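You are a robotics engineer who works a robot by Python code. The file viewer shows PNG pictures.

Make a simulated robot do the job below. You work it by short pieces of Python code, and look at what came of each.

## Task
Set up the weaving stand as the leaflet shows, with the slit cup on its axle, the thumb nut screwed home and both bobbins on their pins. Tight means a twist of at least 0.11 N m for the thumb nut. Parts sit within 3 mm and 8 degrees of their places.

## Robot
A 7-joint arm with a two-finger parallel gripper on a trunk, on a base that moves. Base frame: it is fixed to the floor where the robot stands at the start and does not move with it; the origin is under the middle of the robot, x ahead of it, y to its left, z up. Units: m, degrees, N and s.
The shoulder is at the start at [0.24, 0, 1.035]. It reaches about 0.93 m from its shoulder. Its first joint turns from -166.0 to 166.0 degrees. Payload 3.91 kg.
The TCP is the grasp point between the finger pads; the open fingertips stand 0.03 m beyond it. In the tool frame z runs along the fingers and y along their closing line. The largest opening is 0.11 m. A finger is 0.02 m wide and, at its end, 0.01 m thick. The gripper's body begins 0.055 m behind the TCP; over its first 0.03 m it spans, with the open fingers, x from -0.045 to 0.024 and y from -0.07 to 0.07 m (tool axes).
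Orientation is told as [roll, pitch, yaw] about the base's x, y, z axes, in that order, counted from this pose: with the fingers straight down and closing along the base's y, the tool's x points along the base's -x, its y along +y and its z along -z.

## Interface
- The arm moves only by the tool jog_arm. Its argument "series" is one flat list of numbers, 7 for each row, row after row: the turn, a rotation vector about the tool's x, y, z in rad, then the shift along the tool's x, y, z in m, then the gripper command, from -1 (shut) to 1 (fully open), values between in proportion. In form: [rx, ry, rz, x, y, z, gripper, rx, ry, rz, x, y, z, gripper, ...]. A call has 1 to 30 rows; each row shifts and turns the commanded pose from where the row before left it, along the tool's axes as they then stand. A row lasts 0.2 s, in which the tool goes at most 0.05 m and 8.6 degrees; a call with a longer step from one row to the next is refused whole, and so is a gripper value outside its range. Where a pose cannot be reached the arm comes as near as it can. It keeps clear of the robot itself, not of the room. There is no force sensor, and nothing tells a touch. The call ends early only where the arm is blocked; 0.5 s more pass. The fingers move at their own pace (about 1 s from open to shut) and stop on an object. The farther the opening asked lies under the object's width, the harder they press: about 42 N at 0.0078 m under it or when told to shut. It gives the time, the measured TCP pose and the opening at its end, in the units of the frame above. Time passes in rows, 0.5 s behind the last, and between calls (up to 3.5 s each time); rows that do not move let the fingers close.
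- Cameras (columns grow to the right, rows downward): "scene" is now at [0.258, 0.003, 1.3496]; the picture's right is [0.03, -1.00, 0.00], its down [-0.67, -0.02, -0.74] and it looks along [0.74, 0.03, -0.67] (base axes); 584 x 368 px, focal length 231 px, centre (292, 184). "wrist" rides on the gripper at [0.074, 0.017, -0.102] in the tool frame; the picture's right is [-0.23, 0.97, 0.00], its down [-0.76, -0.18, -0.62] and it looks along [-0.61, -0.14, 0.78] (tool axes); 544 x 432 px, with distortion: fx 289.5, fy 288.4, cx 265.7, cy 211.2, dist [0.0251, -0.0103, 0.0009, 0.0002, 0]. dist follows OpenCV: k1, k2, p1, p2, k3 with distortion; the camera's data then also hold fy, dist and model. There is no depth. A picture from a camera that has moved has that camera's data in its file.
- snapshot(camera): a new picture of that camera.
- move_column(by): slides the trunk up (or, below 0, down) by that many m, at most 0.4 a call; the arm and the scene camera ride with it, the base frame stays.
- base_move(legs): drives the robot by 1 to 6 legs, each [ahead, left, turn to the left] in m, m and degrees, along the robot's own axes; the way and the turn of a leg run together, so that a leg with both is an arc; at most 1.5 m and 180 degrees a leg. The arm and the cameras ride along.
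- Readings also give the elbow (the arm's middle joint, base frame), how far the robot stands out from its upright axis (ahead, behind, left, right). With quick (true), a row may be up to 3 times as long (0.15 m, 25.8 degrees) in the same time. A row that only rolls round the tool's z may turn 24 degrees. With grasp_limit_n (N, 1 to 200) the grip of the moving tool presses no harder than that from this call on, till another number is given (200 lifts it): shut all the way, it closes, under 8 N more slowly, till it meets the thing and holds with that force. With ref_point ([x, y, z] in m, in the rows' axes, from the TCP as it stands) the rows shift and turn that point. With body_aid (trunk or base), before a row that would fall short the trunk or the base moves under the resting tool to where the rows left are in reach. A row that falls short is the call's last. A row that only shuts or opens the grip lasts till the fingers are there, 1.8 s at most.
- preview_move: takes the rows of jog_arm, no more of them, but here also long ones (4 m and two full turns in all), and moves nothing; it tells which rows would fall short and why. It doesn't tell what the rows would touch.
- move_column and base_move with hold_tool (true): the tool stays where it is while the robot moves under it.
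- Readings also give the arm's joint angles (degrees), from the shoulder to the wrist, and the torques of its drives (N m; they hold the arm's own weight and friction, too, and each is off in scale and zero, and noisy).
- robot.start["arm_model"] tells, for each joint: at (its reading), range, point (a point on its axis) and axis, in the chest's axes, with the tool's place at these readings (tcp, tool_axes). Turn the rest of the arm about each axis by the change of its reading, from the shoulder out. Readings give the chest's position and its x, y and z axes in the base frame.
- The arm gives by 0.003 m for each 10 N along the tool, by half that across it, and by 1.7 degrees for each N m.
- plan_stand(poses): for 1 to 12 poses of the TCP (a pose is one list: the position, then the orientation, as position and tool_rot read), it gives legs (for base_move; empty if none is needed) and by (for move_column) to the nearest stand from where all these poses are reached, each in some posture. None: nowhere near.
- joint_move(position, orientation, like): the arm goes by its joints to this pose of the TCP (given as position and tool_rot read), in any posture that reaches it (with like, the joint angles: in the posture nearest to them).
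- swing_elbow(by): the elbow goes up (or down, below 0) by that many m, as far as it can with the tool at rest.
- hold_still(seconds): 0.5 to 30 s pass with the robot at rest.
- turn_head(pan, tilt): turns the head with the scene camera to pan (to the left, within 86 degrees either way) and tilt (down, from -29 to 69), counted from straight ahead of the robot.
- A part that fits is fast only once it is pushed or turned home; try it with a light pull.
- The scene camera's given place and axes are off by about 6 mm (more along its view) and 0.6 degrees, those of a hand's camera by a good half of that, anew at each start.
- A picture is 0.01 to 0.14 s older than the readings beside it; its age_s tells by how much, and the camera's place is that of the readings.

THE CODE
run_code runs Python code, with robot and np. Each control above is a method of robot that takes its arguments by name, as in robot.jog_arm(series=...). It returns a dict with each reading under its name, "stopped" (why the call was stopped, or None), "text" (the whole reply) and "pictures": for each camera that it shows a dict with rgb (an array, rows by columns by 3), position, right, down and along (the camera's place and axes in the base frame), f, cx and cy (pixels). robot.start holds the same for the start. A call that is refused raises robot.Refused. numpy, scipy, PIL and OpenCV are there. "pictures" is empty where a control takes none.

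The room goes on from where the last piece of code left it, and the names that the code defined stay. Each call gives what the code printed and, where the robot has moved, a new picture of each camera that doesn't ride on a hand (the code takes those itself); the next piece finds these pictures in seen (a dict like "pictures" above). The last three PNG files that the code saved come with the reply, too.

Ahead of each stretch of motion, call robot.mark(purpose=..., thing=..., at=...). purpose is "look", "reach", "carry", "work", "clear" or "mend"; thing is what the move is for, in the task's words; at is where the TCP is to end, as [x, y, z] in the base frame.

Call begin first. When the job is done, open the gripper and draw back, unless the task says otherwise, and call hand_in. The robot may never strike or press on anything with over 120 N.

Request:
begin()

```text
The code runs in /workdir/runs/start0.
clock: 0.0
position: [0.5526, -0.0456, 1.1254]
tool_rot: [0.0, 0.0, 0.0]
finger_gap: 0.1102
joint angles: [-62.4, 116.2, 53.8, 117.6, 48.7, 105.4, 110.3]
joint torques: [-1.13, 9.93, -6.33, -4.81, 0.15, 0.0, 0.08]
elbow: [0.412, 0.266, 1.2142]
trunk travel left (down, up): [-0.55, 0.132]
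robot x, y, heading: [0.0011, 0.002, 0.2]
stands out: [0.6, 0.34, 0.34, 0.34]
chest position: [0.1399, 0.0001, 1.0349]
chest axes: [[1.0, 0.0, 0.0], [0.0, 1.0, 0.0], [0.0, 0.0, 1.0]]
head pan, tilt: [2.0, 41.9]
at 0 s; pictures: scene
```

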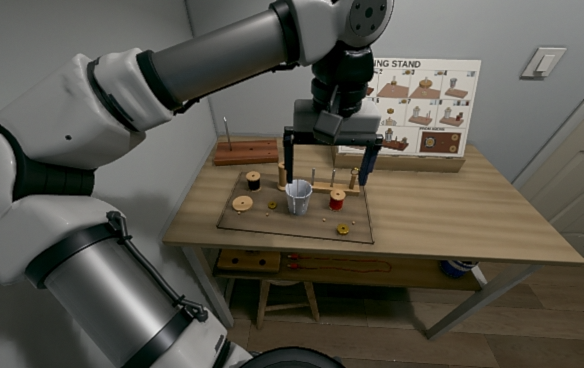

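```python
from PIL import Image
import json
print({k:v for k,v in robot.start.items() if k not in ('pictures',)})
s=robot.snapshot(camera='scene'); w=robot.snapshot(camera='wrist')
print(s['text']); print(w['text'])
ps=s['pictures']['scene']; pw=w['pictures']['wrist']
print({k:v for k,v in ps.items() if k!='rgb'})
print({k:v for k,v in pw.items() if k!='rgb'})
def save(p,name,scale=2,box=None):
    im=Image.fromarray(np.asarray(p['rgb'] if isinstance(p,dict) else p).astype(np.uint8))
    if box: im=im.crop(box)
    im=im.resize((int(im.width*scale),int(im.height*scale)),Image.BICUBIC)
    im.save(name)
save(ps,'s0.png',5,(190,130,410,260))
save(ps,'s0l.png',8,(330,50,490,180))
save(pw,'w0.png',2)
```

```text
{'stopped': None, 'text': 'clock: 0.0\nposition: [0.5526, -0.0456, 1.1254]\ntool_rot: [0.0, 0.0, 0.0]\nfinger_gap: 0.1102\njoint angles: [-62.4, 116.2, 53.8, 117.6, 48.7, 105.4, 110.3]\njoint torques: [-1.13, 9.93, -6.33, -4.81, 0.15, 0.0, 0.08]\nelbow: [0.412, 0.266, 1.2142]\ntrunk travel left (down, up): [-0.55, 0.132]\nrobot x, y, heading: [0.0011, 0.002, 0.2]\nstands out: [0.6, 0.34, 0.34, 0.34]\nchest position: [0.1399, 0.0001, 1.0349]\nchest axes: [[1.0, 0.0, 0.0], [0.0, 1.0, 0.0], [0.0, 0.0, 1.0]]\nhead pan, tilt: [2.0, 41.9]', 'clock': 0.0, 'position': [0.5526, -0.0456, 1.1254], 'tool_rot': [0.0, 0.0, 0.0], 'finger_gap': 0.1102, 'joint angles': [-62.4, 116.2, 53.8, 117.6, 48.7, 105.4, 110.3], 'joint torques': [-1.13, 9.93, -6.33, -4.81, 0.15, 0.0, 0.08], 'elbow': [0.412, 0.266, 1.2142], 'trunk travel left (down, up)': [-0.55, 0.132], 'robot x, y, heading': [0.0011, 0.002, 0.2], 'stands out': [0.6, 0.34, 0.34, 0.34], 'chest position': [0.1399, 0.0001, 1.0349], 'chest axes': [[1.0, 0.0, 0.0], [0.0, 1.0, 0.0], [0.0, 0.0, 1.0]], 'head pan, tilt': [2.0, 41.9], 'arm_model':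 {'at': [-62.37, 116.23, 53.8, 117.59, 48.65, 105.38, 110.25], 'range': [[-164.0, 164.0], [-66.0, 124.0], [-147.0, 147.0], [2.0, 147.0], [-164.0, 164.0], [-115.0, 115.0], [-172.0, 172.0]], 'point': [[0.1, 0.0, 0.1], [0.1, 0.0, 0.0], [0.1449, 0.0858, 0.0477], [0.2707, 0.2647, 0.1778], [0.3319, 0.1755, 0.2308], [0.4136, -0.046, 0.2956], [0.4136, -0.046, 0.2256]], 'axis': [[0.0, 0.0, -1.0], [0.8859, -0.4638, 0.0], [0.416, 0.7947, 0.442], [0.6886, 0.0421, -0.7239], [0.3337, -0.9047, 0.2648], [0.9382, 0.346, 0.0], [-0.0001, 0.0004, -1.0]], 'slides': [False, False, False, False, False, False, False], 'tcp': [0.4135, -0.0459, 0.0906], 'tool_axes': [[-1.0, 0.0001, 0.0001], [0.0001, 1.0, 0.0004], [-0.0001, 0.0004, -1.0]]}}
taken
taken
{'position': array([0.258 , 0.003 , 1.3496]), 'right': array([ 0.0341, -0.9994,  0.    ]), 'down': array([-0.6674, -0.0227, -0.7444]), 'along': array([ 0.7439,  0.0254, -0.6678]), 'f': 230.6, 'cx': 292.0, 'cy': 184.0, 'age_s': 0.069}
{'position': array([ 0.4779, -0.0284,  1.2268]), 'right': array([2.280e-01, 9.736e-01, 7.000e-04]), 'down': array([ 0.7611, -0.1787,  0.6236]), 'along': array([ 0.6073, -0.1416, -0.7818]), 'f': 289.5, 'cx': 265.7, 'cy': 211.2, 'fy': 288.4, 'dist': array([ 0.0251, -0.0103,  0.0009,  0.0002,  0.    ]), 'model': 'radial', 'age_s': 0.07}
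at 0 s; pictures: s0.png, s0l.png, w0.png
```

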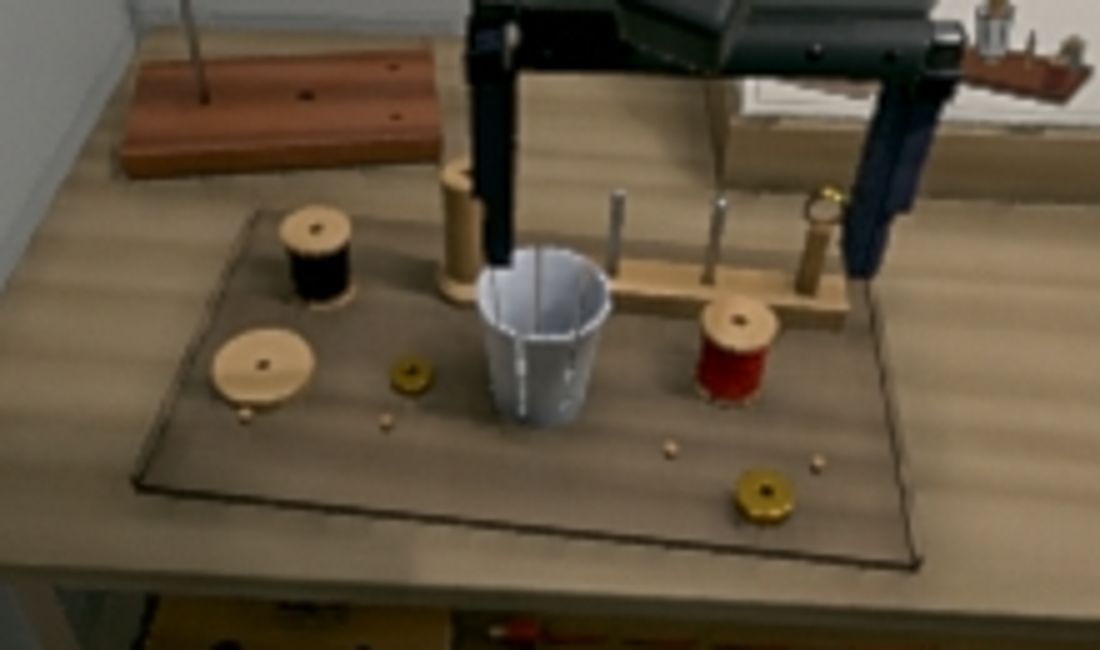

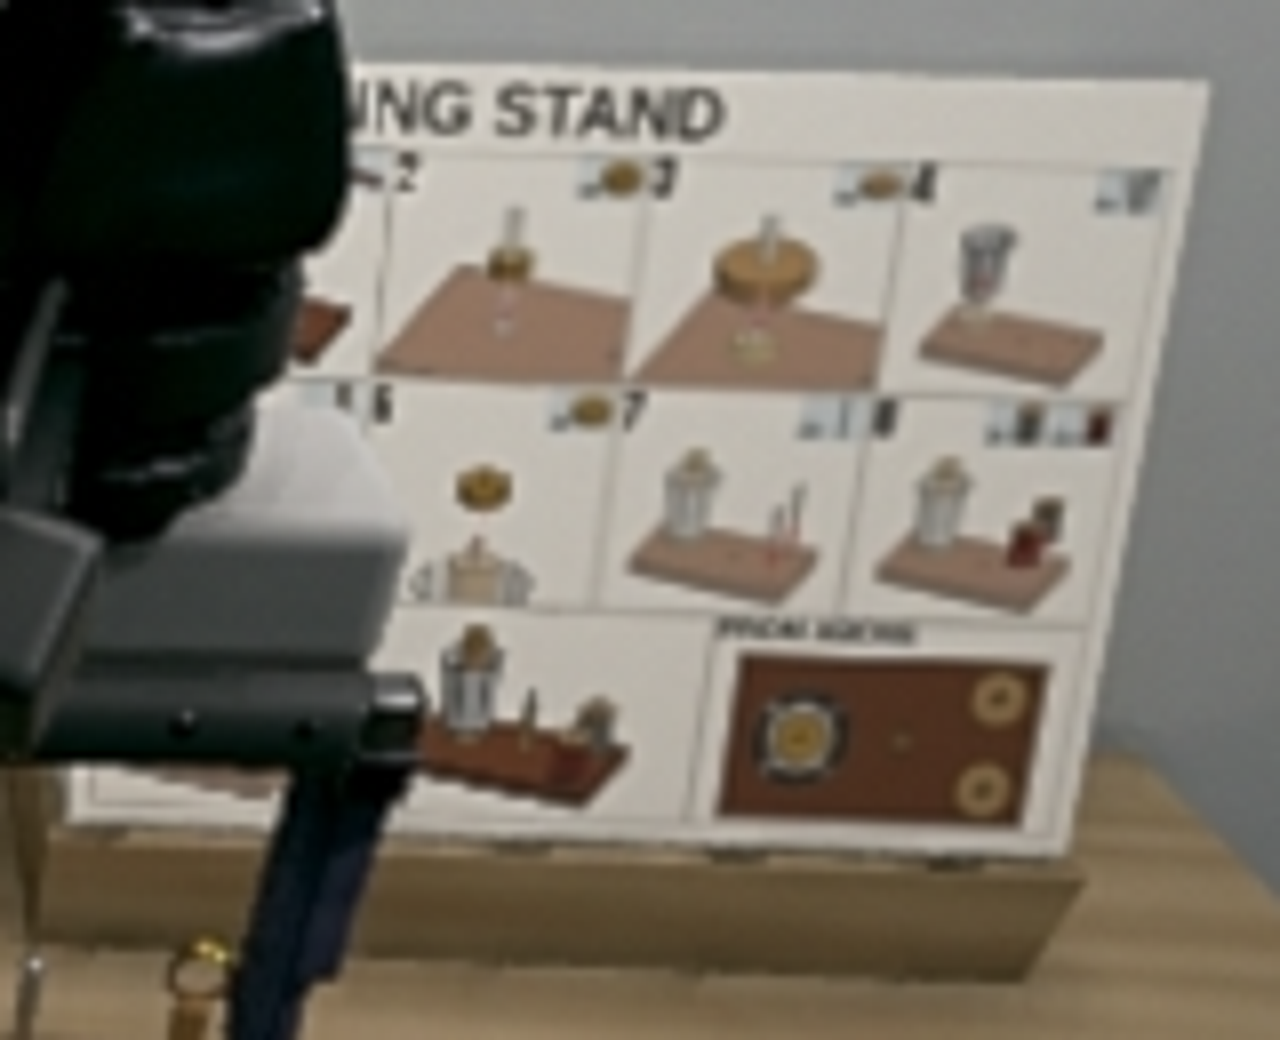

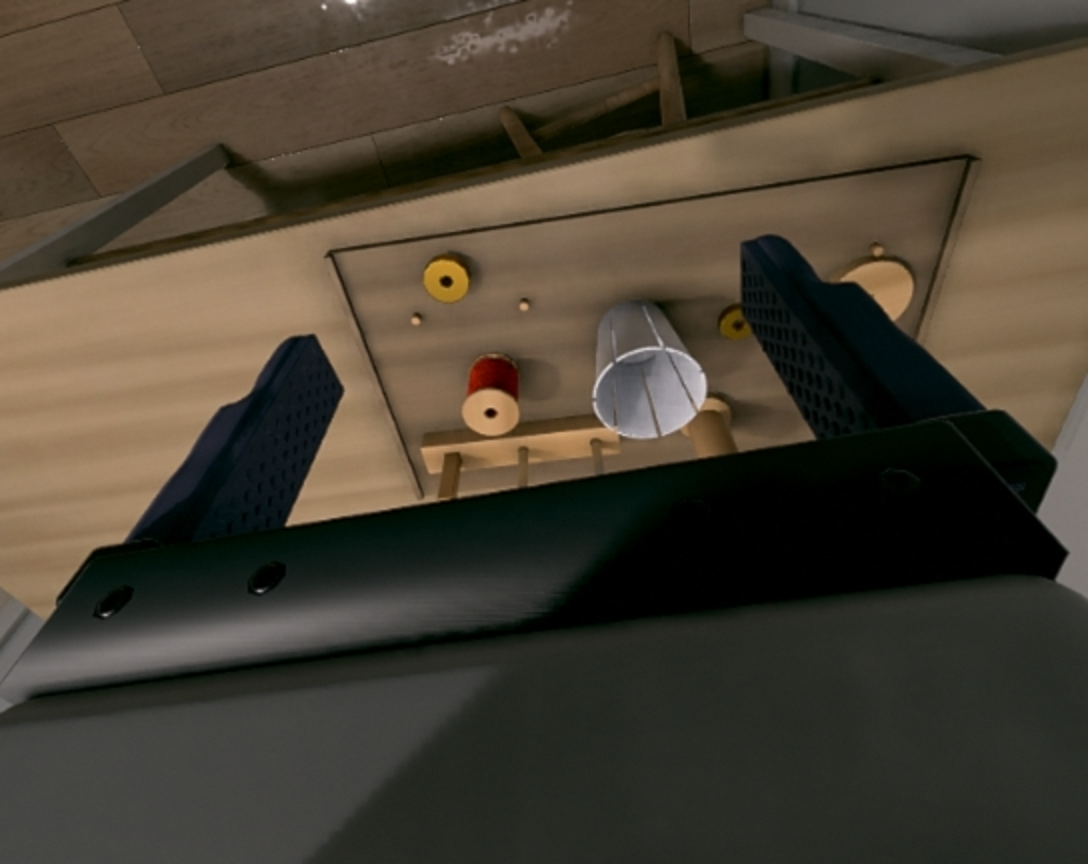

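```python
import cv2
from scipy.spatial.transform import Rotation as Rot
def ray(p,u,v):
    if 'dist' in p:
        K=np.array([[p['f'],0,p['cx']],[0,p['fy'],p['cy']],[0,0,1]])
        x,y=cv2.undistortPoints(np.array([[[u,v]]],float),K,np.array(p['dist']))[0,0]
    else:
        x=(u-p['cx'])/p['f']; y=(v-p['cy'])/p['f']
    d=x*np.array(p['right'])+y*np.array(p['down'])+np.array(p['along'])
    return np.array(p['position']),d/np.linalg.norm(d)
def proj(p,X):
    X=np.atleast_2d(X)-p['position']
    c=np.stack([X@p['right'],X@p['down'],X@p['along']],1)
    if 'dist' in p:
        K=np.array([[p['f'],0,p['cx']],[0,p['fy'],p['cy']],[0,0,1]])
        return cv2.projectPoints(c,np.zeros(3),np.zeros(3),K,np.array(p['dist']))[0][:,0]
    return np.stack([c[:,0]/c[:,2]*p['f']+p['cx'],c[:,1]/c[:,2]*p['f']+p['cy']],1)
def onz(p,u,v,z):
    o,d=ray(p,u,v); return o+d*(z-o[2])/d[2]
def tri(obs):
    A=np.zeros((3,3));b=np.zeros(3);L=[]
    for p,u,v in obs:
        o,d=ray(p,u,v);M=np.eye(3)-np.outer(d,d);A+=M;b+=M@o;L.append((o,M))
    X=np.linalg.solve(A,b)
    return X,[round(float(np.linalg.norm(M@(X-o))),4) for o,M in L]
def S(x,y): return (ps,190+(x+.5)/5-.5,130+(y+.5)/5-.5)
def W(x,y): return (pw,(x+.5)/2-.5,(y+.5)/2-.5)
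np.set_printoptions(precision=4,suppress=True)
for n,a,b in [('tray FL',S(137,485),W(973,158)),('tray FR',S(917,566),W(328,255)),('nut',S(767,491),W(446,282)),('redtop',S(739,320),W(490,412)),('peg1',S(670,448),W(524,304)),('peg2',S(818,462),W(416,319)),('peg3',S(246,414),W(877,250)),('washer',S(412,371),W(737,324))]:
    print(n,*tri([a,b]))
save(pw,'w0.png',4,(150,60,500,260))
save(ps,'s0.png',3)
```

```text
tray FL [0.6348 0.2152 0.8474] [0.0039, 0.0039]
tray FR [ 0.5938 -0.1895  0.8599] [0.003, 0.003]
nut [ 0.622  -0.116   0.8789] [0.0026, 0.0026]
redtop [ 0.6919 -0.1032  0.9311] [0.0029, 0.0029]
peg1 [ 0.6507 -0.0704  0.8753] [0.0036, 0.0036]
peg2 [ 0.6438 -0.1452  0.8764] [0.0023, 0.0023]
peg3 [0.6789 0.1632 0.8558] [0.0048, 0.0048]
washer [0.7092 0.0717 0.863 ] [0.005, 0.005]
at 0 s; pictures: w0.png, s0.png
```

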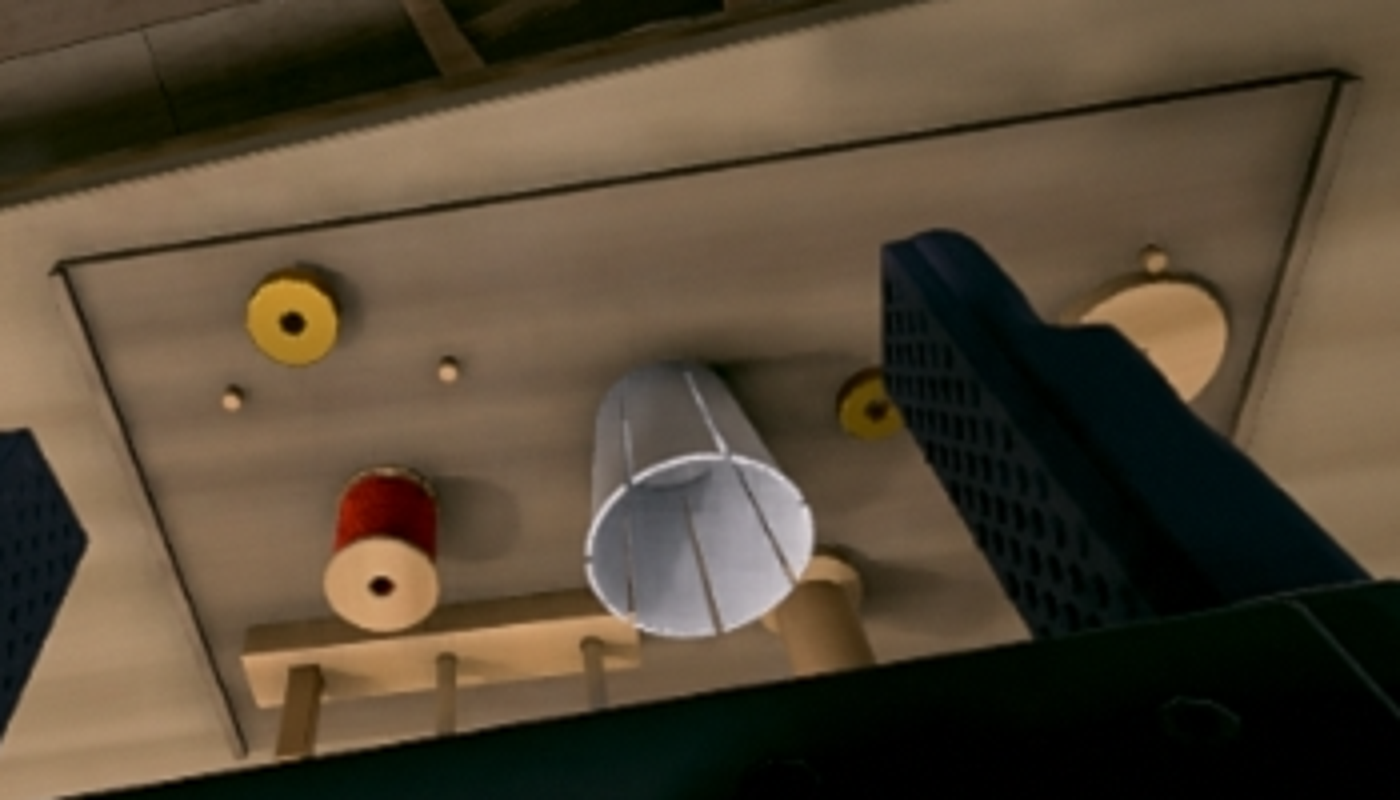

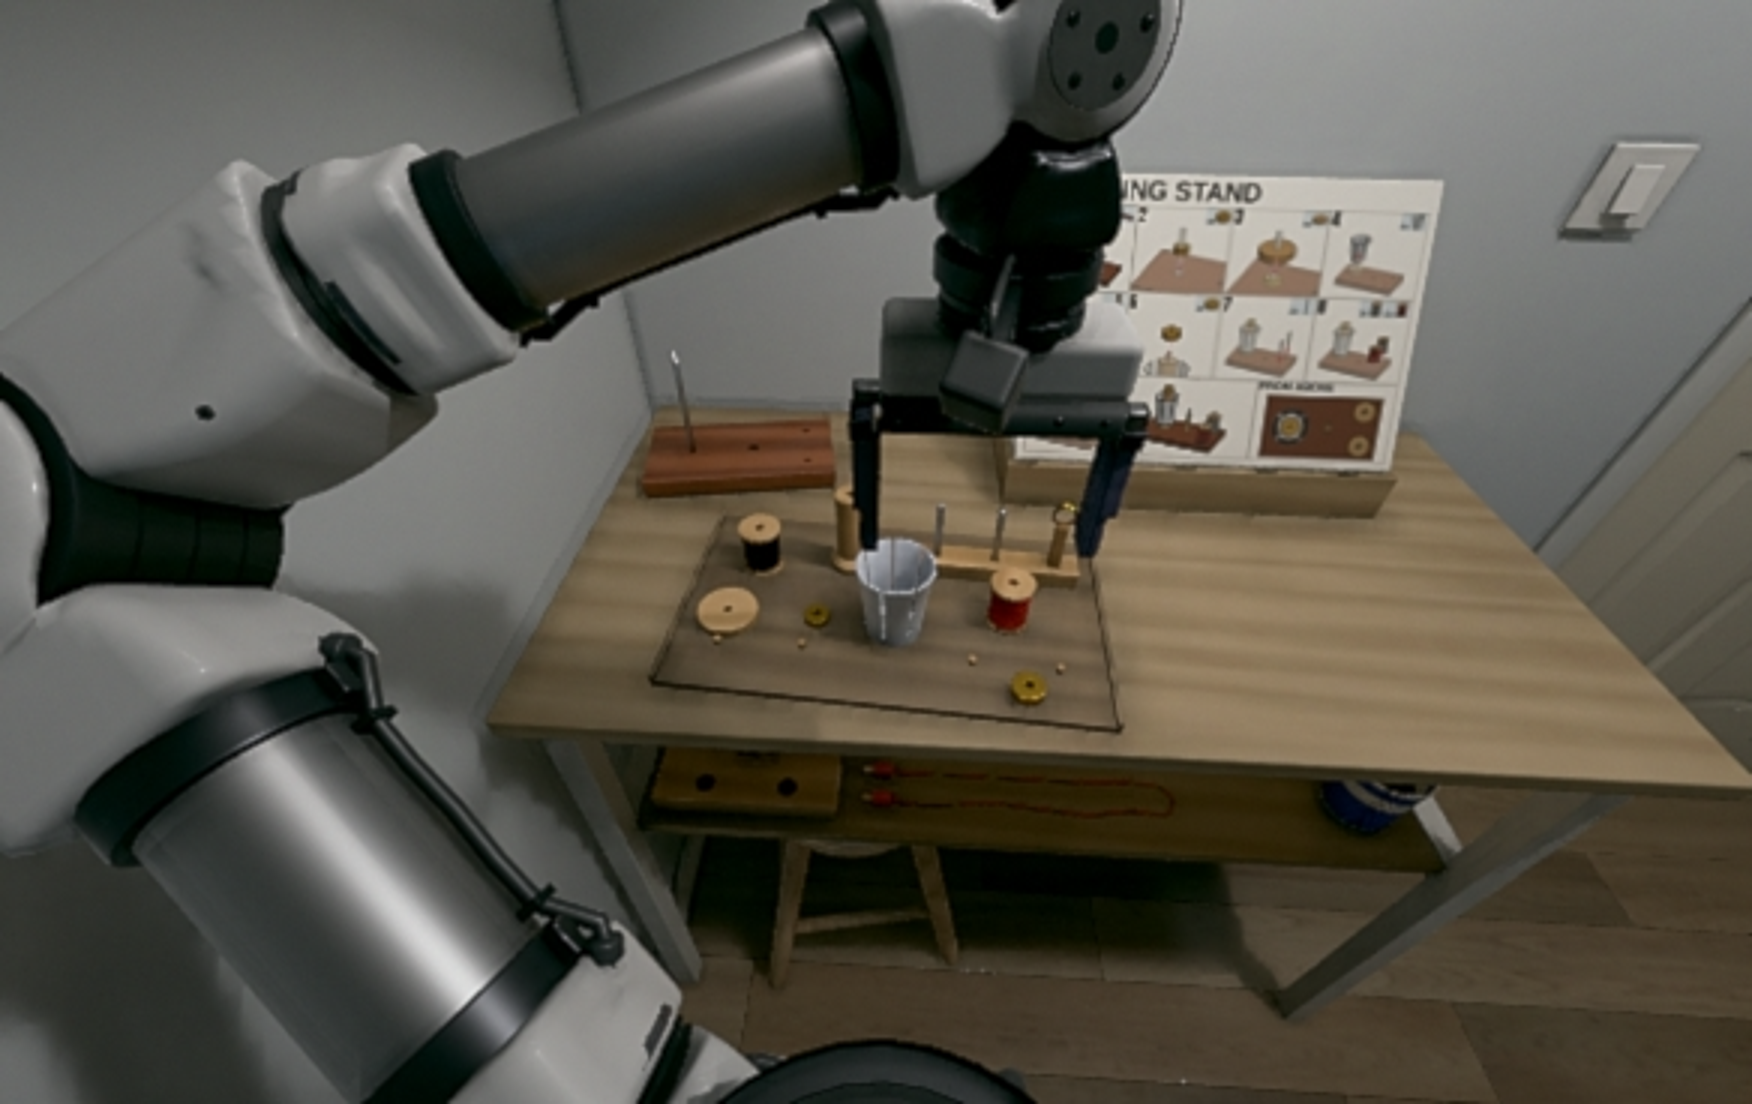

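```python
def S3(x,y): return (ps,(x+.5)/3-.5,(y+.5)/3-.5)
zt=0.857
for n,a,z in [('table FL',S3(488,720),zt),('table BL',S3(655,408),zt),('table BR',S3(1415,432),zt),('table FR',S3(1750,788),zt),('board FLb',S(125,177),zt),('board FRb',S(440,160),zt),('board BLt',S(140,62),zt+.02),('board BRt',S(430,48),zt+.02),('axle',S(205,100),zt+.02),('hc',S(306,96),zt+.02),('h1',S(394,68),zt+.02),('h2',S(397,117),zt+.02),('leaf FL',S3(1005,500),zt),('leaf FR',S3(1375,515),zt),
  ('washer',S(412,371),zt+.01),('disc',S(263,365),zt+.012),('cupb',S(540,400),zt),('sleeveb',S(468,290),zt),('blackb',S(325,292),zt),('redb',S(727,385),zt),('pin1',S(613,273),zt+.02),('pin2',S(708,281),zt+.02),('post',S(806,290),zt+.02),('floor-left wall',S3(480,720),0)]:
    print(n,onz(*a,z))
def W4(x,y): return (pw,150+(x+.5)/4-.5,60+(y+.5)/4-.5)
for n,a,b in [('cuptop',S(543,292),W4(700,545)),('pin1b',S(613,273),W4(593,643)),('pin2b',S(708,281),W4(447,658)),('postb',S(806,290),W4(305,670))]:
    print(n,*tri([a,b]))
```

```text
table FL [0.5856 0.3412 0.857 ]
table BL [1.0981 0.3407 0.857 ]
table BR [ 1.0709 -0.6822  0.857 ]
table FR [ 0.5577 -0.6623  0.857 ]
board FLb [0.8976 0.2976 0.857 ]
board FRb [0.9252 0.0775 0.857 ]
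board BLt [1.0167 0.3155 0.877 ]
board BRt [1.0449 0.0941 0.877 ]
axle [0.9663 0.2533 0.877 ]
hc [0.9741 0.1799 0.877 ]
h1 [1.0148 0.1191 0.877 ]
h2 [0.9491 0.1097 0.877 ]
leaf FL [ 0.9043 -0.1242  0.857 ]
leaf FR [ 0.8906 -0.5414  0.857 ]
washer [0.7089 0.0756 0.867 ]
disc [0.7088 0.1611 0.869 ]
cupb [0.6982 0.0021 0.857 ]
sleeveb [0.7889 0.0488 0.857 ]
blackb [0.7839 0.1384 0.857 ]
redb [ 0.7134 -0.1055  0.857 ]
pin1 [ 0.7856 -0.041   0.877 ]
pin2 [ 0.7803 -0.0985  0.877 ]
post [ 0.7743 -0.1568  0.877 ]
floor-left wall [1.1549 0.948  0.    ]
cuptop [ 0.6916 -0.0018  0.9451] [0.004, 0.004]
pin1b [ 0.7645 -0.0423  0.8952] [0.0032, 0.0032]
pin2b [ 0.7481 -0.0951  0.9068] [0.0029, 0.0029]
postb [ 0.7377 -0.1469  0.9115] [0.0017, 0.0017]
at 0 s; pictures: none, as the robot has not moved
```

```python
for n,a in [('stoolL',S3(778,985)),('stoolR',S3(952,958)),('legL',S3(690,980)),('legR',S3(1285,1012))]:
    print(n,onz(*a,0))
for a in [S3(555,0),S3(600,200),S3(650,400)]:
    o,d=ray(*a); print([ (o+d*(x-o[0])/d[0]) for x in (1.10,1.15)])
AM=robot.start['arm_model']
def fk(q,chest):
    T=np.eye(4);pts=[]
    for i in range(7):
        a=np.array(AM['axis'][i]);a/=np.linalg.norm(a);p=np.array(AM['point'][i])
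        pts.append((T@np.r_[p,1])[:3]+chest)
        R=Rot.from_rotvec(a*np.radians(q[i]-AM['at'][i])).as_matrix()
        M=np.eye(4);M[:3,:3]=R;M[:3,3]=p-R@p
        T=T@M
    return (T@np.r_[AM['tcp'],1])[:3]+chest, T[:3,:3]@np.array(AM['tool_axes']).T, np.array(pts)
print(fk(AM['at'],np.array([0.1399,0,1.0349])))
poses=[[0.966,0.253,1.10,0,0,0],[0.966,0.253,0.92,0,0,0],[1.015,0.119,0.95,0,0,0],[0.625,-0.116,0.89,0,0,0],[0.709,0.161,0.89,0,0,0],[0.774,-0.157,0.95,0,0,0]]
r=robot.plan_stand(poses=poses);print(r['text'])
r=robot.preview_move(series=[0,0,0,-0.15,0.12,0.1,1]);print(r)
```

```text
stoolL [0.642  0.1868 0.    ]
stoolR [ 0.6944 -0.1147  0.    ]
legL [0.6444 0.3401 0.    ]
legR [ 0.6312 -0.6697  0.    ]
[array([1.1   , 0.3425, 1.301 ]), array([1.15  , 0.3627, 1.2982])]
[array([1.1   , 0.3467, 1.1232]), array([1.15  , 0.3672, 1.1097])]
[array([1.1   , 0.3458, 0.8683]), array([1.15  , 0.3661, 0.8398])]
(array([ 0.5534, -0.0459,  1.1255]), array([[-1.    ,  0.0001, -0.0001],
       [ 0.0001,  1.    ,  0.0004],
       [ 0.0001,  0.0004, -1.    ]]), array([[ 0.2399,  0.    ,  1.1349],
       [ 0.2399,  0.    ,  1.0349],
       [ 0.2848,  0.0858,  1.0826],
       [ 0.4106,  0.2647,  1.2127],
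       [ 0.4718,  0.1755,  1.2657],
       [ 0.5535, -0.046 ,  1.3305],
       [ 0.5535, -0.046 ,  1.2605]]))
legs: [[0.225, 0.0, 0.0], [0.0, 0.0, 30.0]]
by: 0.1
{'stopped': None, 'text': 'every row is in reach', 'every row is in reach': '', 'pictures': {}}
at 0 s; pictures: scene
```

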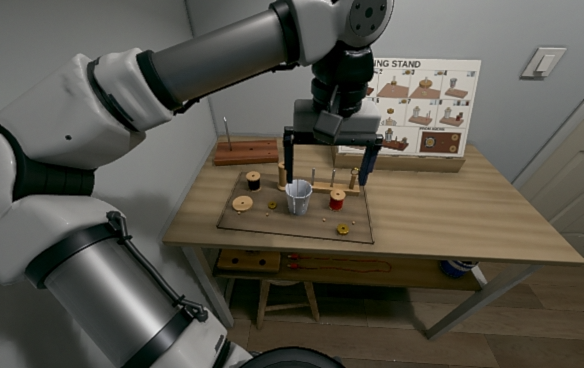

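```python
R0=np.diag([-1.,1,-1])
def Rof(rpy): return Rot.from_euler('xyz',rpy,degrees=True).as_matrix()@R0
def rpyof(R): return Rot.from_matrix(R@R0.T).as_euler('xyz',degrees=True)
LOG=[]
def show(r):
    global last
    last=r
    print('t',r.get('clock'),'stopped',r['stopped'],'pos',r.get('position'),'rot',r.get('tool_rot'),'gap',r.get('finger_gap'),'\n  q',r.get('joint angles'),'elbow',r.get('elbow'),'chest',r.get('chest position'),'\n  tau',r.get('joint torques'))
    LOG.append({k:v for k,v in r.items() if k!='pictures'})
PICS={'s0':ps,'w0':pw}
pw['tcp']=np.array(robot.start['position']);pw['rot']=np.array(robot.start['tool_rot'])
robot.mark(purpose='reach',thing='brass washer',at=[0.709,0.075,0.89])
r=robot.base_move(legs=[[0.16,-0.10,0]]);show(r);print(r['text']);print(r['pictures'].keys())
def snap(name,cam='wrist'):
    p=robot.snapshot(camera=cam)['pictures'][cam]
    p['tcp']=np.array(last['position']);p['rot']=np.array(last['tool_rot']);p['q']=last['joint angles'];p['gap']=last['finger_gap'];p['chest']=last['chest position']
    PICS[name]=p;return p
save(snap('w1'),'w.png',2);snap('s1','scene');
```

```text
t 1.9 stopped None pos [0.7139, -0.1454, 1.1257] rot [0.0, 0.0, 0.0] gap 0.1102 
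  q [-62.4, 116.2, 53.8, 117.6, 48.7, 105.4, 110.3] elbow [0.5705, 0.1632, 1.2127] chest [0.2984, -0.1, 1.0359] 
  tau [-1.04, 9.76, -6.33, -4.85, 0.13, 0.03, 0.08]
clock: 1.9
position: [0.7139, -0.1454, 1.1257]
tool_rot: [0.0, 0.0, 0.0]
finger_gap: 0.1102
joint angles: [-62.4, 116.2, 53.8, 117.6, 48.7, 105.4, 110.3]
joint torques: [-1.04, 9.76, -6.33, -4.85, 0.13, 0.03, 0.08]
elbow: [0.5705, 0.1632, 1.2127]
trunk travel left (down, up): [-0.55, 0.132]
robot x, y, heading: [0.1597, -0.1021, -0.1]
stands out: [0.6, 0.34, 0.34, 0.34]
chest position: [0.2984, -0.1, 1.0359]
chest axes: [[1.0, -0.0002, -0.0002], [0.0002, 1.0, 0.0], [0.0002, 0.0, 1.0]]
head pan, tilt: [2.0, 41.9]
dict_keys([])
at 2 s; pictures: scene, w.png
```

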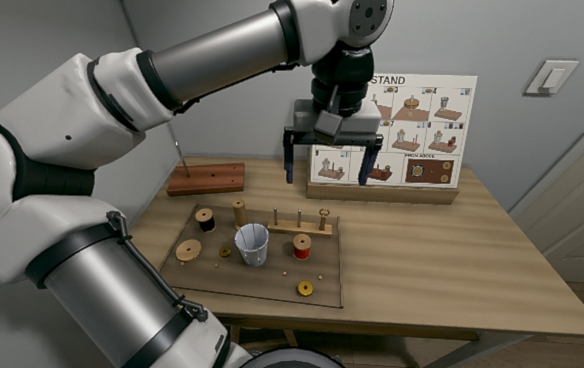

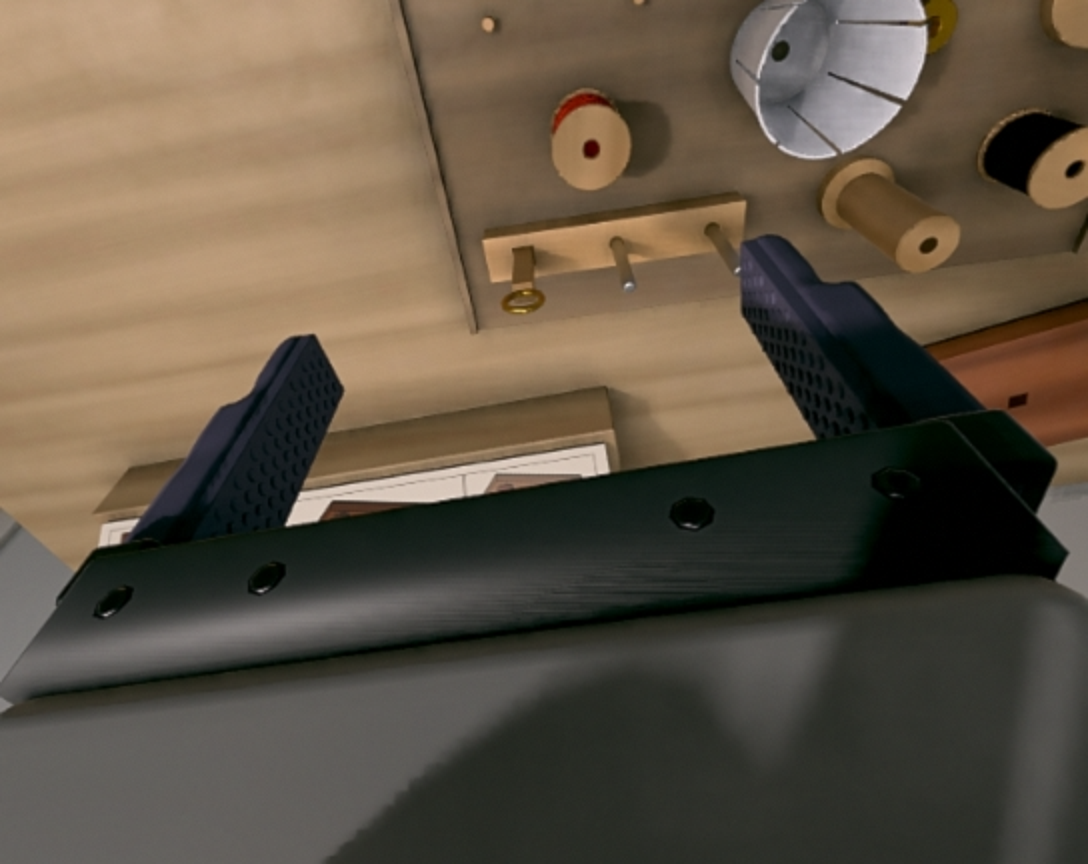

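```python
save(PICS['w1'],'a.png',5,(230,0,544,180))
save(PICS['s1'],'b.png',7,(155,130,355,315))
save(PICS['s1'],'c.png',8,(300,65,485,200))
```

```text
at 2 s; pictures: a.png, b.png, c.png
```

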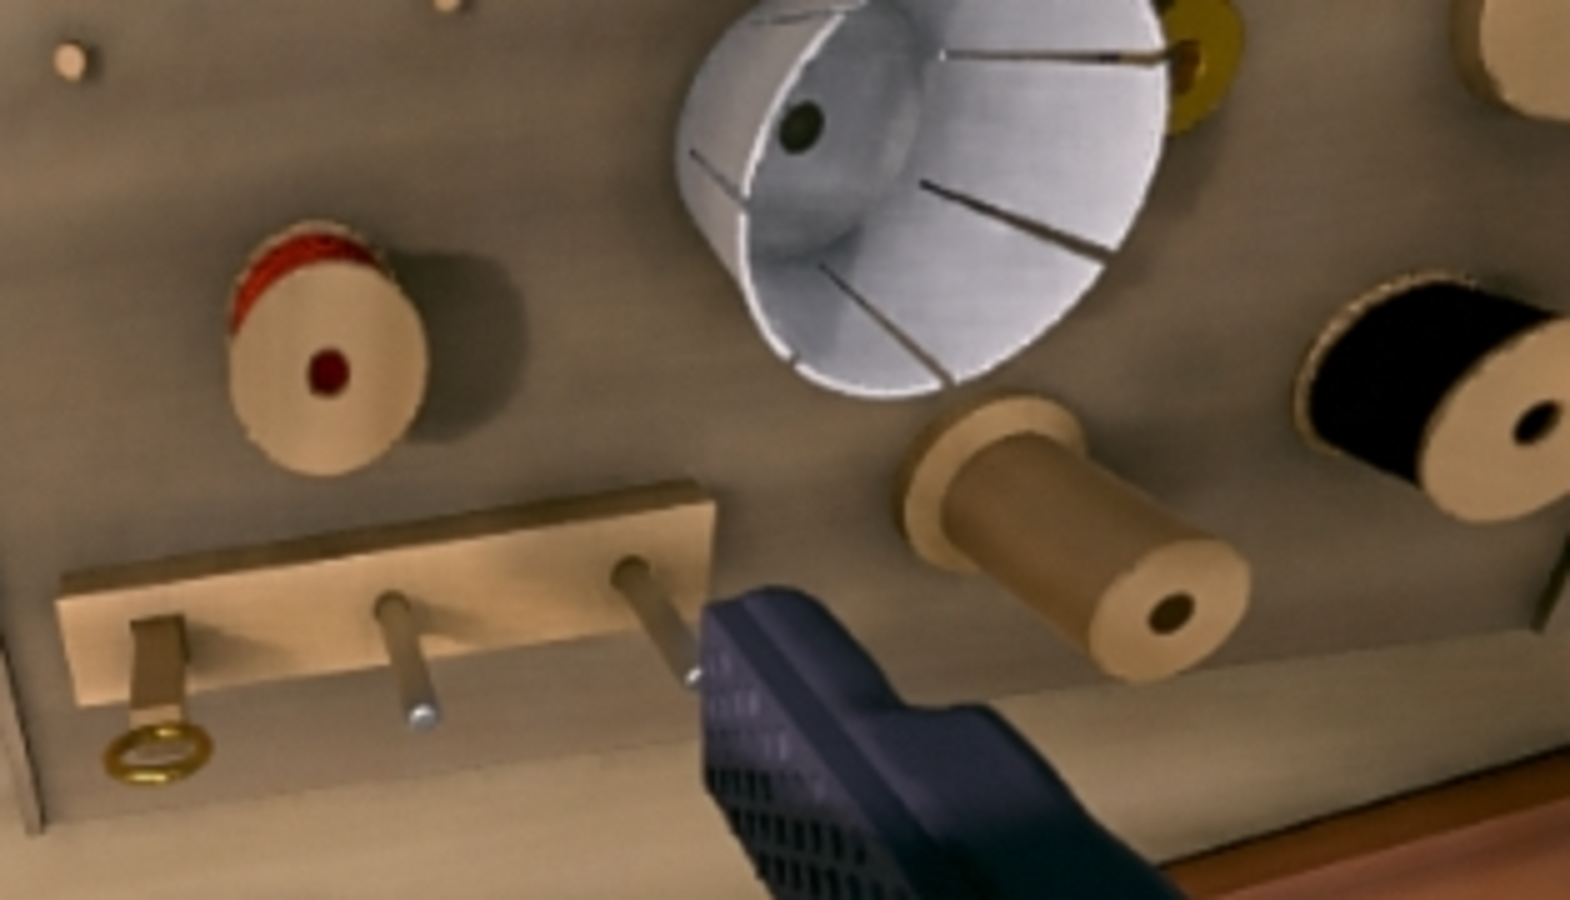

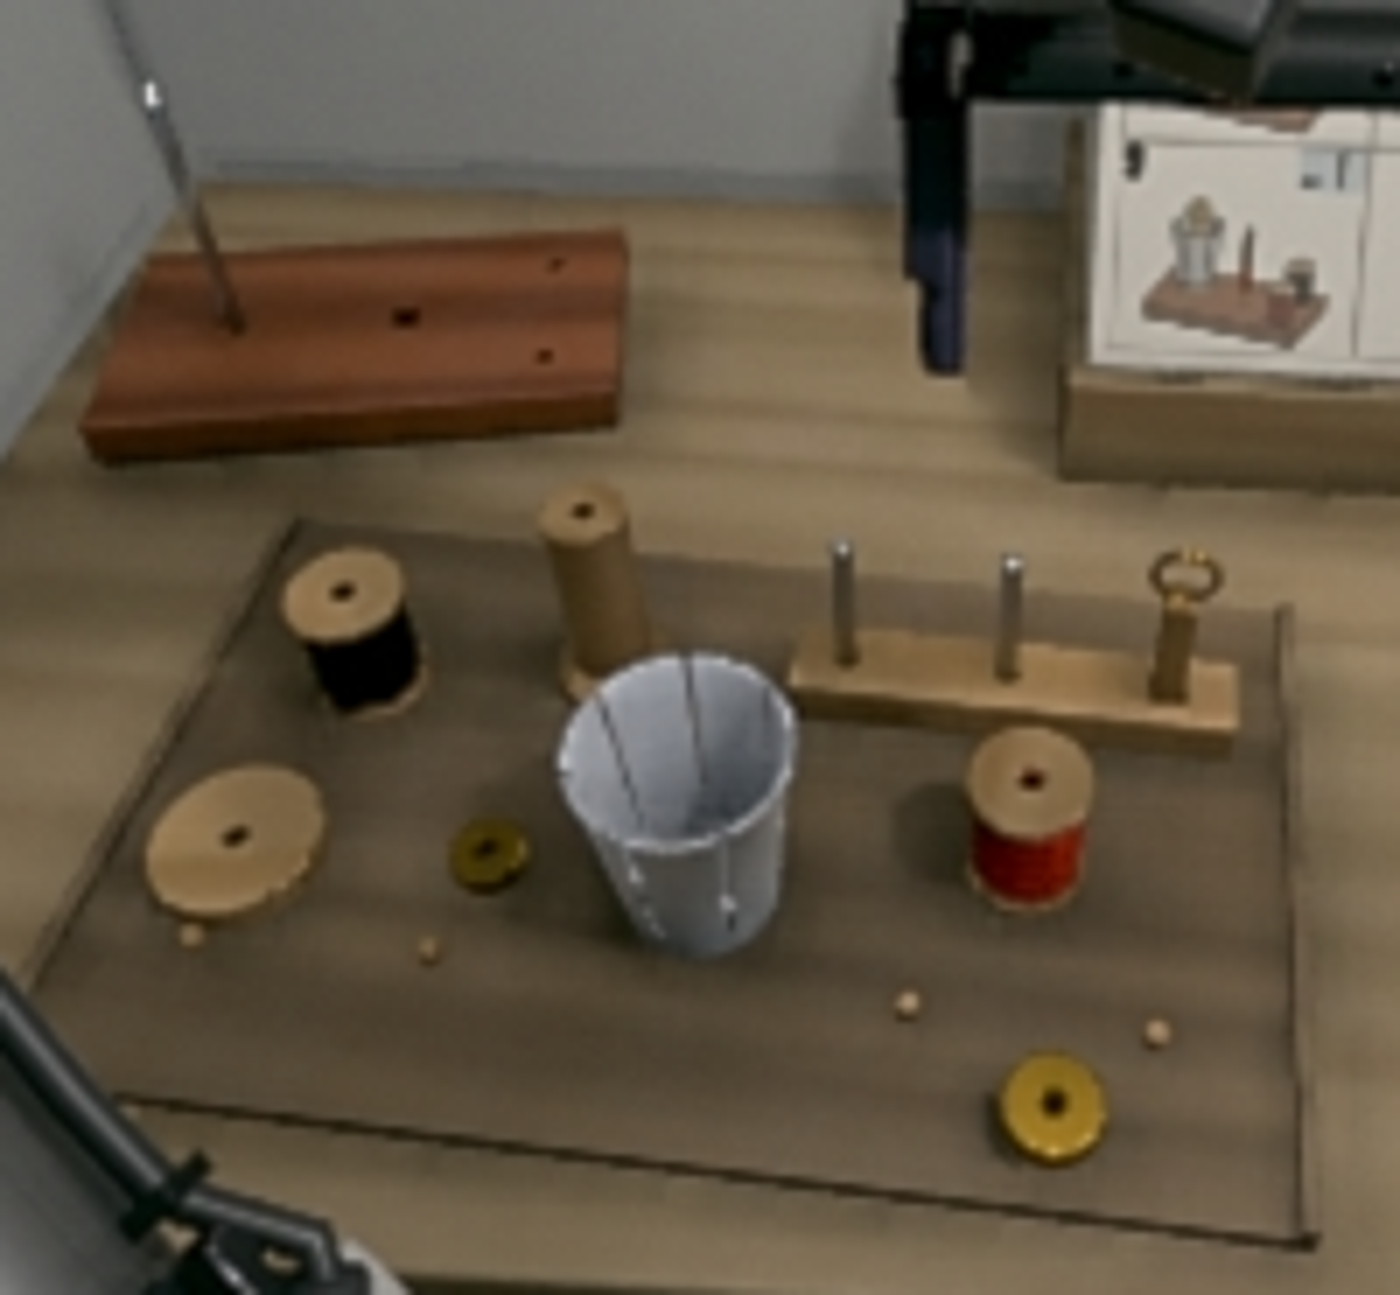

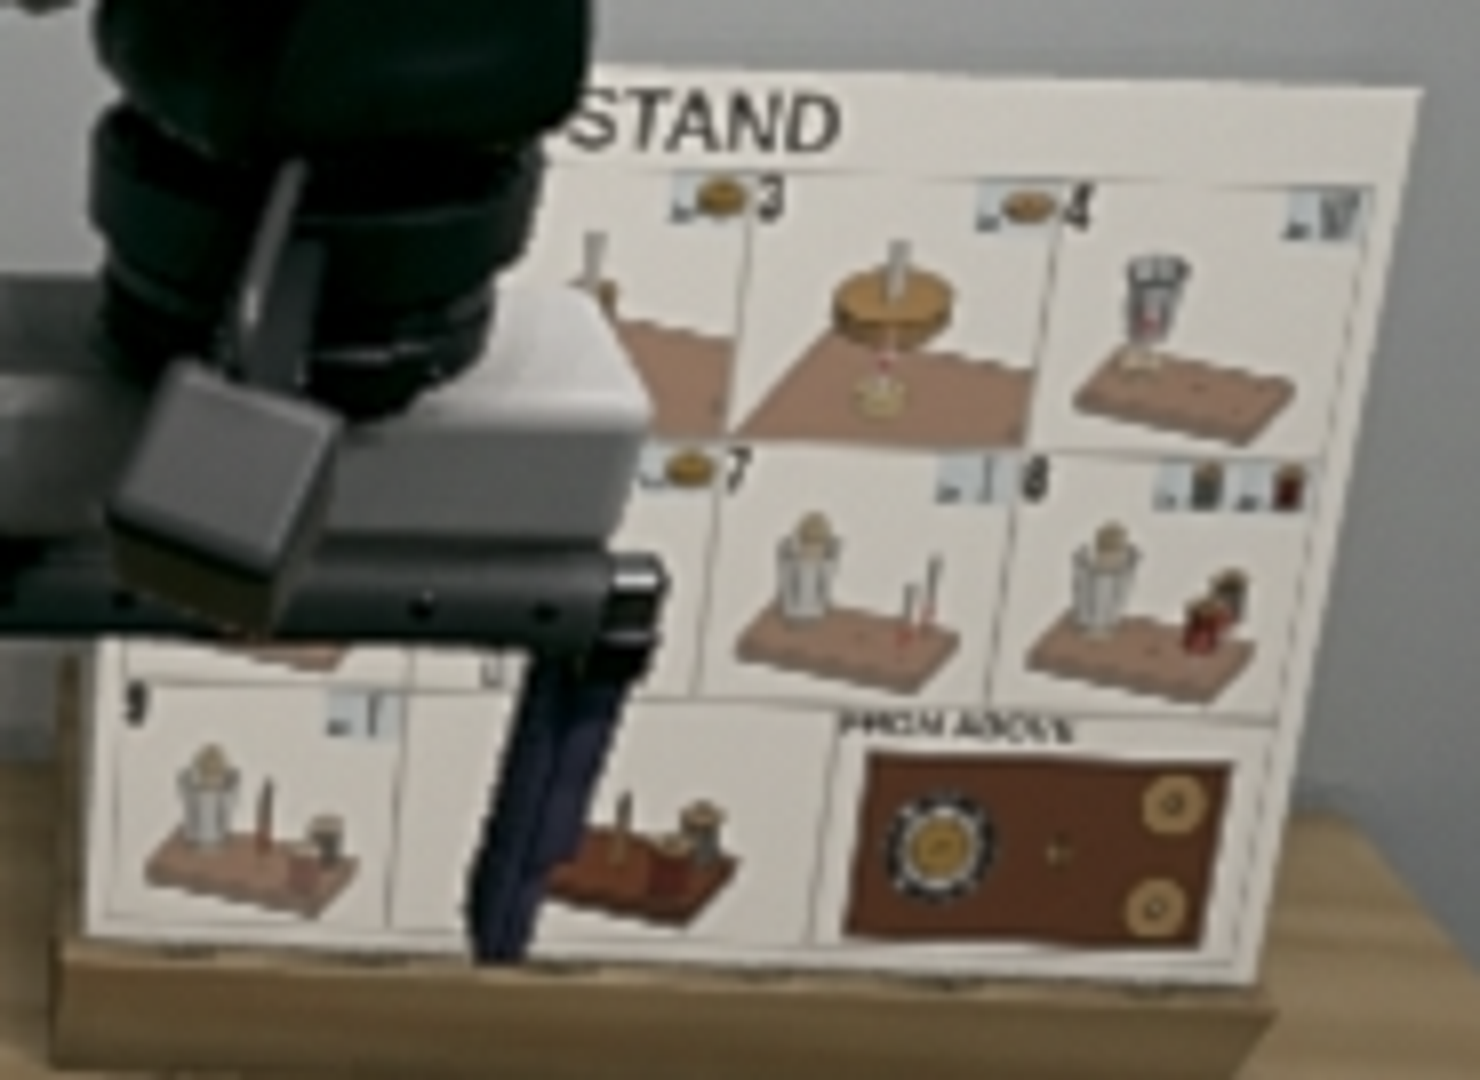

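```python
from scipy.optimize import least_squares
OBS={}   # (pic,name)->(u,v,sigma)
def add(pic,box,sc,d,sig=0.4):
    for n,(x,y) in d.items(): OBS[(pic,n)]=(box[0]+(x+.5)/sc-.5,box[1]+(y+.5)/sc-.5,sig)
add('w1',(230,0),5,dict(peg2=(71,60),red=(328,371),sleeve=(1171,613),black=(1537,422),pin2t=(423,714),pin1t=(692,677),pin1b=(630,572),pin2b=(393,606),cuph=(800,126),rackFR=(57,599),rackFL=(716,500),rackBR=(78,706)))
add('s1',(155,130),7,dict(peg2=(1157,1031),peg1=(907,1002),peg4=(428,947),peg3=(190,936),red=(1031,779),sleeve=(583,511),black=(342,592),pin1t=(843,545),pin2t=(1013,561),pin1b=(847,660),pin2b=(1008,674),washer=(487,849),disc=(235,836),nut=(1054,1101),trayFR=(1312,1243),axleb=(236,326),sq=(406,317),h1=(557,264),h2=(544,356),rackFR=(1236,727),rackBR=(1238,665),cupt=(678,752)))
add('s0',(190,130),5,dict(trayFL=(137,485),trayFR=(917,566),nut=(767,491),red=(739,320),peg1=(670,448),peg2=(818,462),peg3=(246,414),peg4=(386,421),washer=(412,371),disc=(263,365),black=(316,229),pin1t=(618,194),pin2t=(720,203),pin1b=(613,273),pin2b=(708,281),axleb=(205,100),sq=(306,96),h1=(394,68),h2=(397,117),cupt=(543,292)))
add('w0',(150,60),4,dict(trayFR=(57,266),trayFL=(1343,74),nut=(292,322),red=(380,585),peg1=(449,370),peg2=(233,401),peg3=(1154,260),washer=(876,411),pin1b=(593,643),pin2b=(447,658),rackFR=(243,656),rackBR=(257,707),cupt=(700,543)))
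def corrected(p,dw,ds,dp=None):
    q=dict(p); Rc=np.stack([p['right'],p['down'],p['along']],1); U,_,Vt=np.linalg.svd(Rc);Rc=U@Vt
    d=dw if 'dist' in p else ds
    pos=p['position']+Rc@d[:3]; Rc=Rc@Rot.from_rotvec(d[3:]).as_matrix()
    if dp is not None:
        pos=pos+dp[:3]; Rc=Rot.from_rotvec(dp[3:]).as_matrix()@Rc
    q['position']=pos;q['right'],q['down'],q['along']=Rc.T
    return q
CAL=dict(dw=np.zeros(6),ds=np.zeros(6),dp={});PT={}
def BA(extra=None,verbose=True,sp=0.0005,sr=0.001):
    from collections import Counter
    cnt=Counter(n for _,n in OBS); names=[n for n in cnt if cnt[n]>=2]
    pics=sorted({p for p,n in OBS if n in names})
    X0=[PT[n] if n in PT else tri([(PICS[p],*OBS[(p,m)][:2]) for p,m in OBS if m==n])[0] for n in names]
    x0=np.r_[CAL['dw'],CAL['ds'],np.concatenate([CAL['dp'].get(p,np.zeros(6)) for p in pics]),np.ravel(X0)]
    idx={p:[(names.index(n),OBS[(pp,n)]) for pp,n in OBS if pp==p and n in names] for p in pics}
    def f(x,det=False):
        dw,ds=x[:6],x[6:12];dp=x[12:12+6*len(pics)].reshape(-1,6);X=x[12+6*len(pics):].reshape(-1,3)
        res=[dw[:3]/0.003,dw[3:]/0.006,ds[:3]/0.005,ds[3:]/0.01,(dp[:,:3]/sp).ravel(),(dp[:,3:]/sr).ravel()];D={}
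        for k,p in enumerate(pics):
            I=[i for i,_ in idx[p]];o=np.array([o for _,o in idx[p]])
            e=proj(corrected(PICS[p],dw,ds,dp[k]),X[I])-o[:,:2]
            res.append((e/o[:,2:]).ravel())
            if det:
                for i,ee in zip(I,e):D[(p,names[i])]=ee
        if extra: res.append(np.ravel(extra(dict(zip(names,X)))))
        return D if det else np.concatenate(res)
    s=least_squares(f,x0,loss='soft_l1',x_scale=1e-3);x=s.x
    cov=np.linalg.inv(s.jac.T@s.jac);sd=np.sqrt(np.diag(cov))
    CAL['dw'],CAL['ds']=x[:6],x[6:12];CAL['dp']=dict(zip(pics,x[12:12+6*len(pics)].reshape(-1,6)))
    PT.update(dict(zip(names,x[12+6*len(pics):].reshape(-1,3))));SD=dict(zip(names,sd[12+6*len(pics):].reshape(-1,3)))
    print('dw',x[:6],'+-',sd[:6]);print('ds',x[6:12],'cost',s.cost)
    if verbose:
        for n in names:
            if verbose is True or n in verbose: print(n,PT[n],SD[n]*1000)
    print('bad',{k:np.round(v,1) for k,v in f(x,True).items() if np.linalg.norm(v)>1.2})
def C(name): return corrected(PICS[name],CAL['dw'],CAL['ds'],CAL['dp'].get(name))
BA()
```

```text
dw [ 0.001   0.001   0.     -0.0019  0.0017 -0.0009] +- [0.0029 0.003  0.0026 0.0049 0.005  0.0042]
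ds [ 0.0022  0.0037 -0.001  -0.0015  0.0041 -0.0046] cost 8.302105654249498
peg2 [ 0.6605 -0.1561  0.8492] [3.4003 3.5919 3.6548]
red [ 0.7223 -0.1144  0.8947] [3.3221 3.4931 3.6905]
sleeve [0.796  0.0431 0.9386] [3.7278 3.8861 4.4895]
black [0.7919 0.1365 0.8956] [3.632  3.9268 4.022 ]
pin2t [ 0.7902 -0.1064  0.9249] [3.5166 3.4764 4.1817]
pin1t [ 0.7951 -0.0474  0.925 ] [3.5716 3.5685 4.2316]
pin1b [ 0.7947 -0.0461  0.8625] [3.5799 3.6991 4.0608]
pin2b [ 0.7894 -0.1061  0.8629] [3.5738 3.6521 4.1374]
rackFR [ 0.7684 -0.1894  0.8628] [3.5552 3.6466 4.3197]
rackBR [ 0.7977 -0.1927  0.8628] [3.6754 3.6899 4.532 ]
peg1 [ 0.6665 -0.076   0.8496] [3.9735 3.6324 5.1374]
peg4 [0.68   0.0835 0.8495] [4.4496 3.9447 5.495 ]
peg3 [0.6798 0.1623 0.8516] [4.1529 4.1608 5.2263]
washer [0.7157 0.0719 0.853 ] [4.7451 3.888  5.8447]
disc [0.7154 0.1596 0.8548] [4.8013 4.2852 5.7003]
nut [ 0.6325 -0.1228  0.8583] [3.6714 3.6252 4.7693]
trayFR [ 0.6018 -0.1995  0.8403] [3.5827 3.7871 4.7244]
axleb [0.9731 0.2519 0.8657] [8.6466 5.7207 7.4876]
sq [0.9905 0.1795 0.8595] [9.3287 5.294  7.8644]
h1 [1.0333 0.1173 0.8596] [10.6741  4.9914  8.4349]
h2 [0.9622 0.1071 0.8621] [8.932  4.6816 7.7346]
cupt [ 0.7059 -0.0028  0.9266] [5.1975 3.4814 6.2866]
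trayFL [0.6343 0.2137 0.8444] [3.9229 4.3407 5.0717]
bad {}
at 2 s; pictures: none, as the robot has not moved
```

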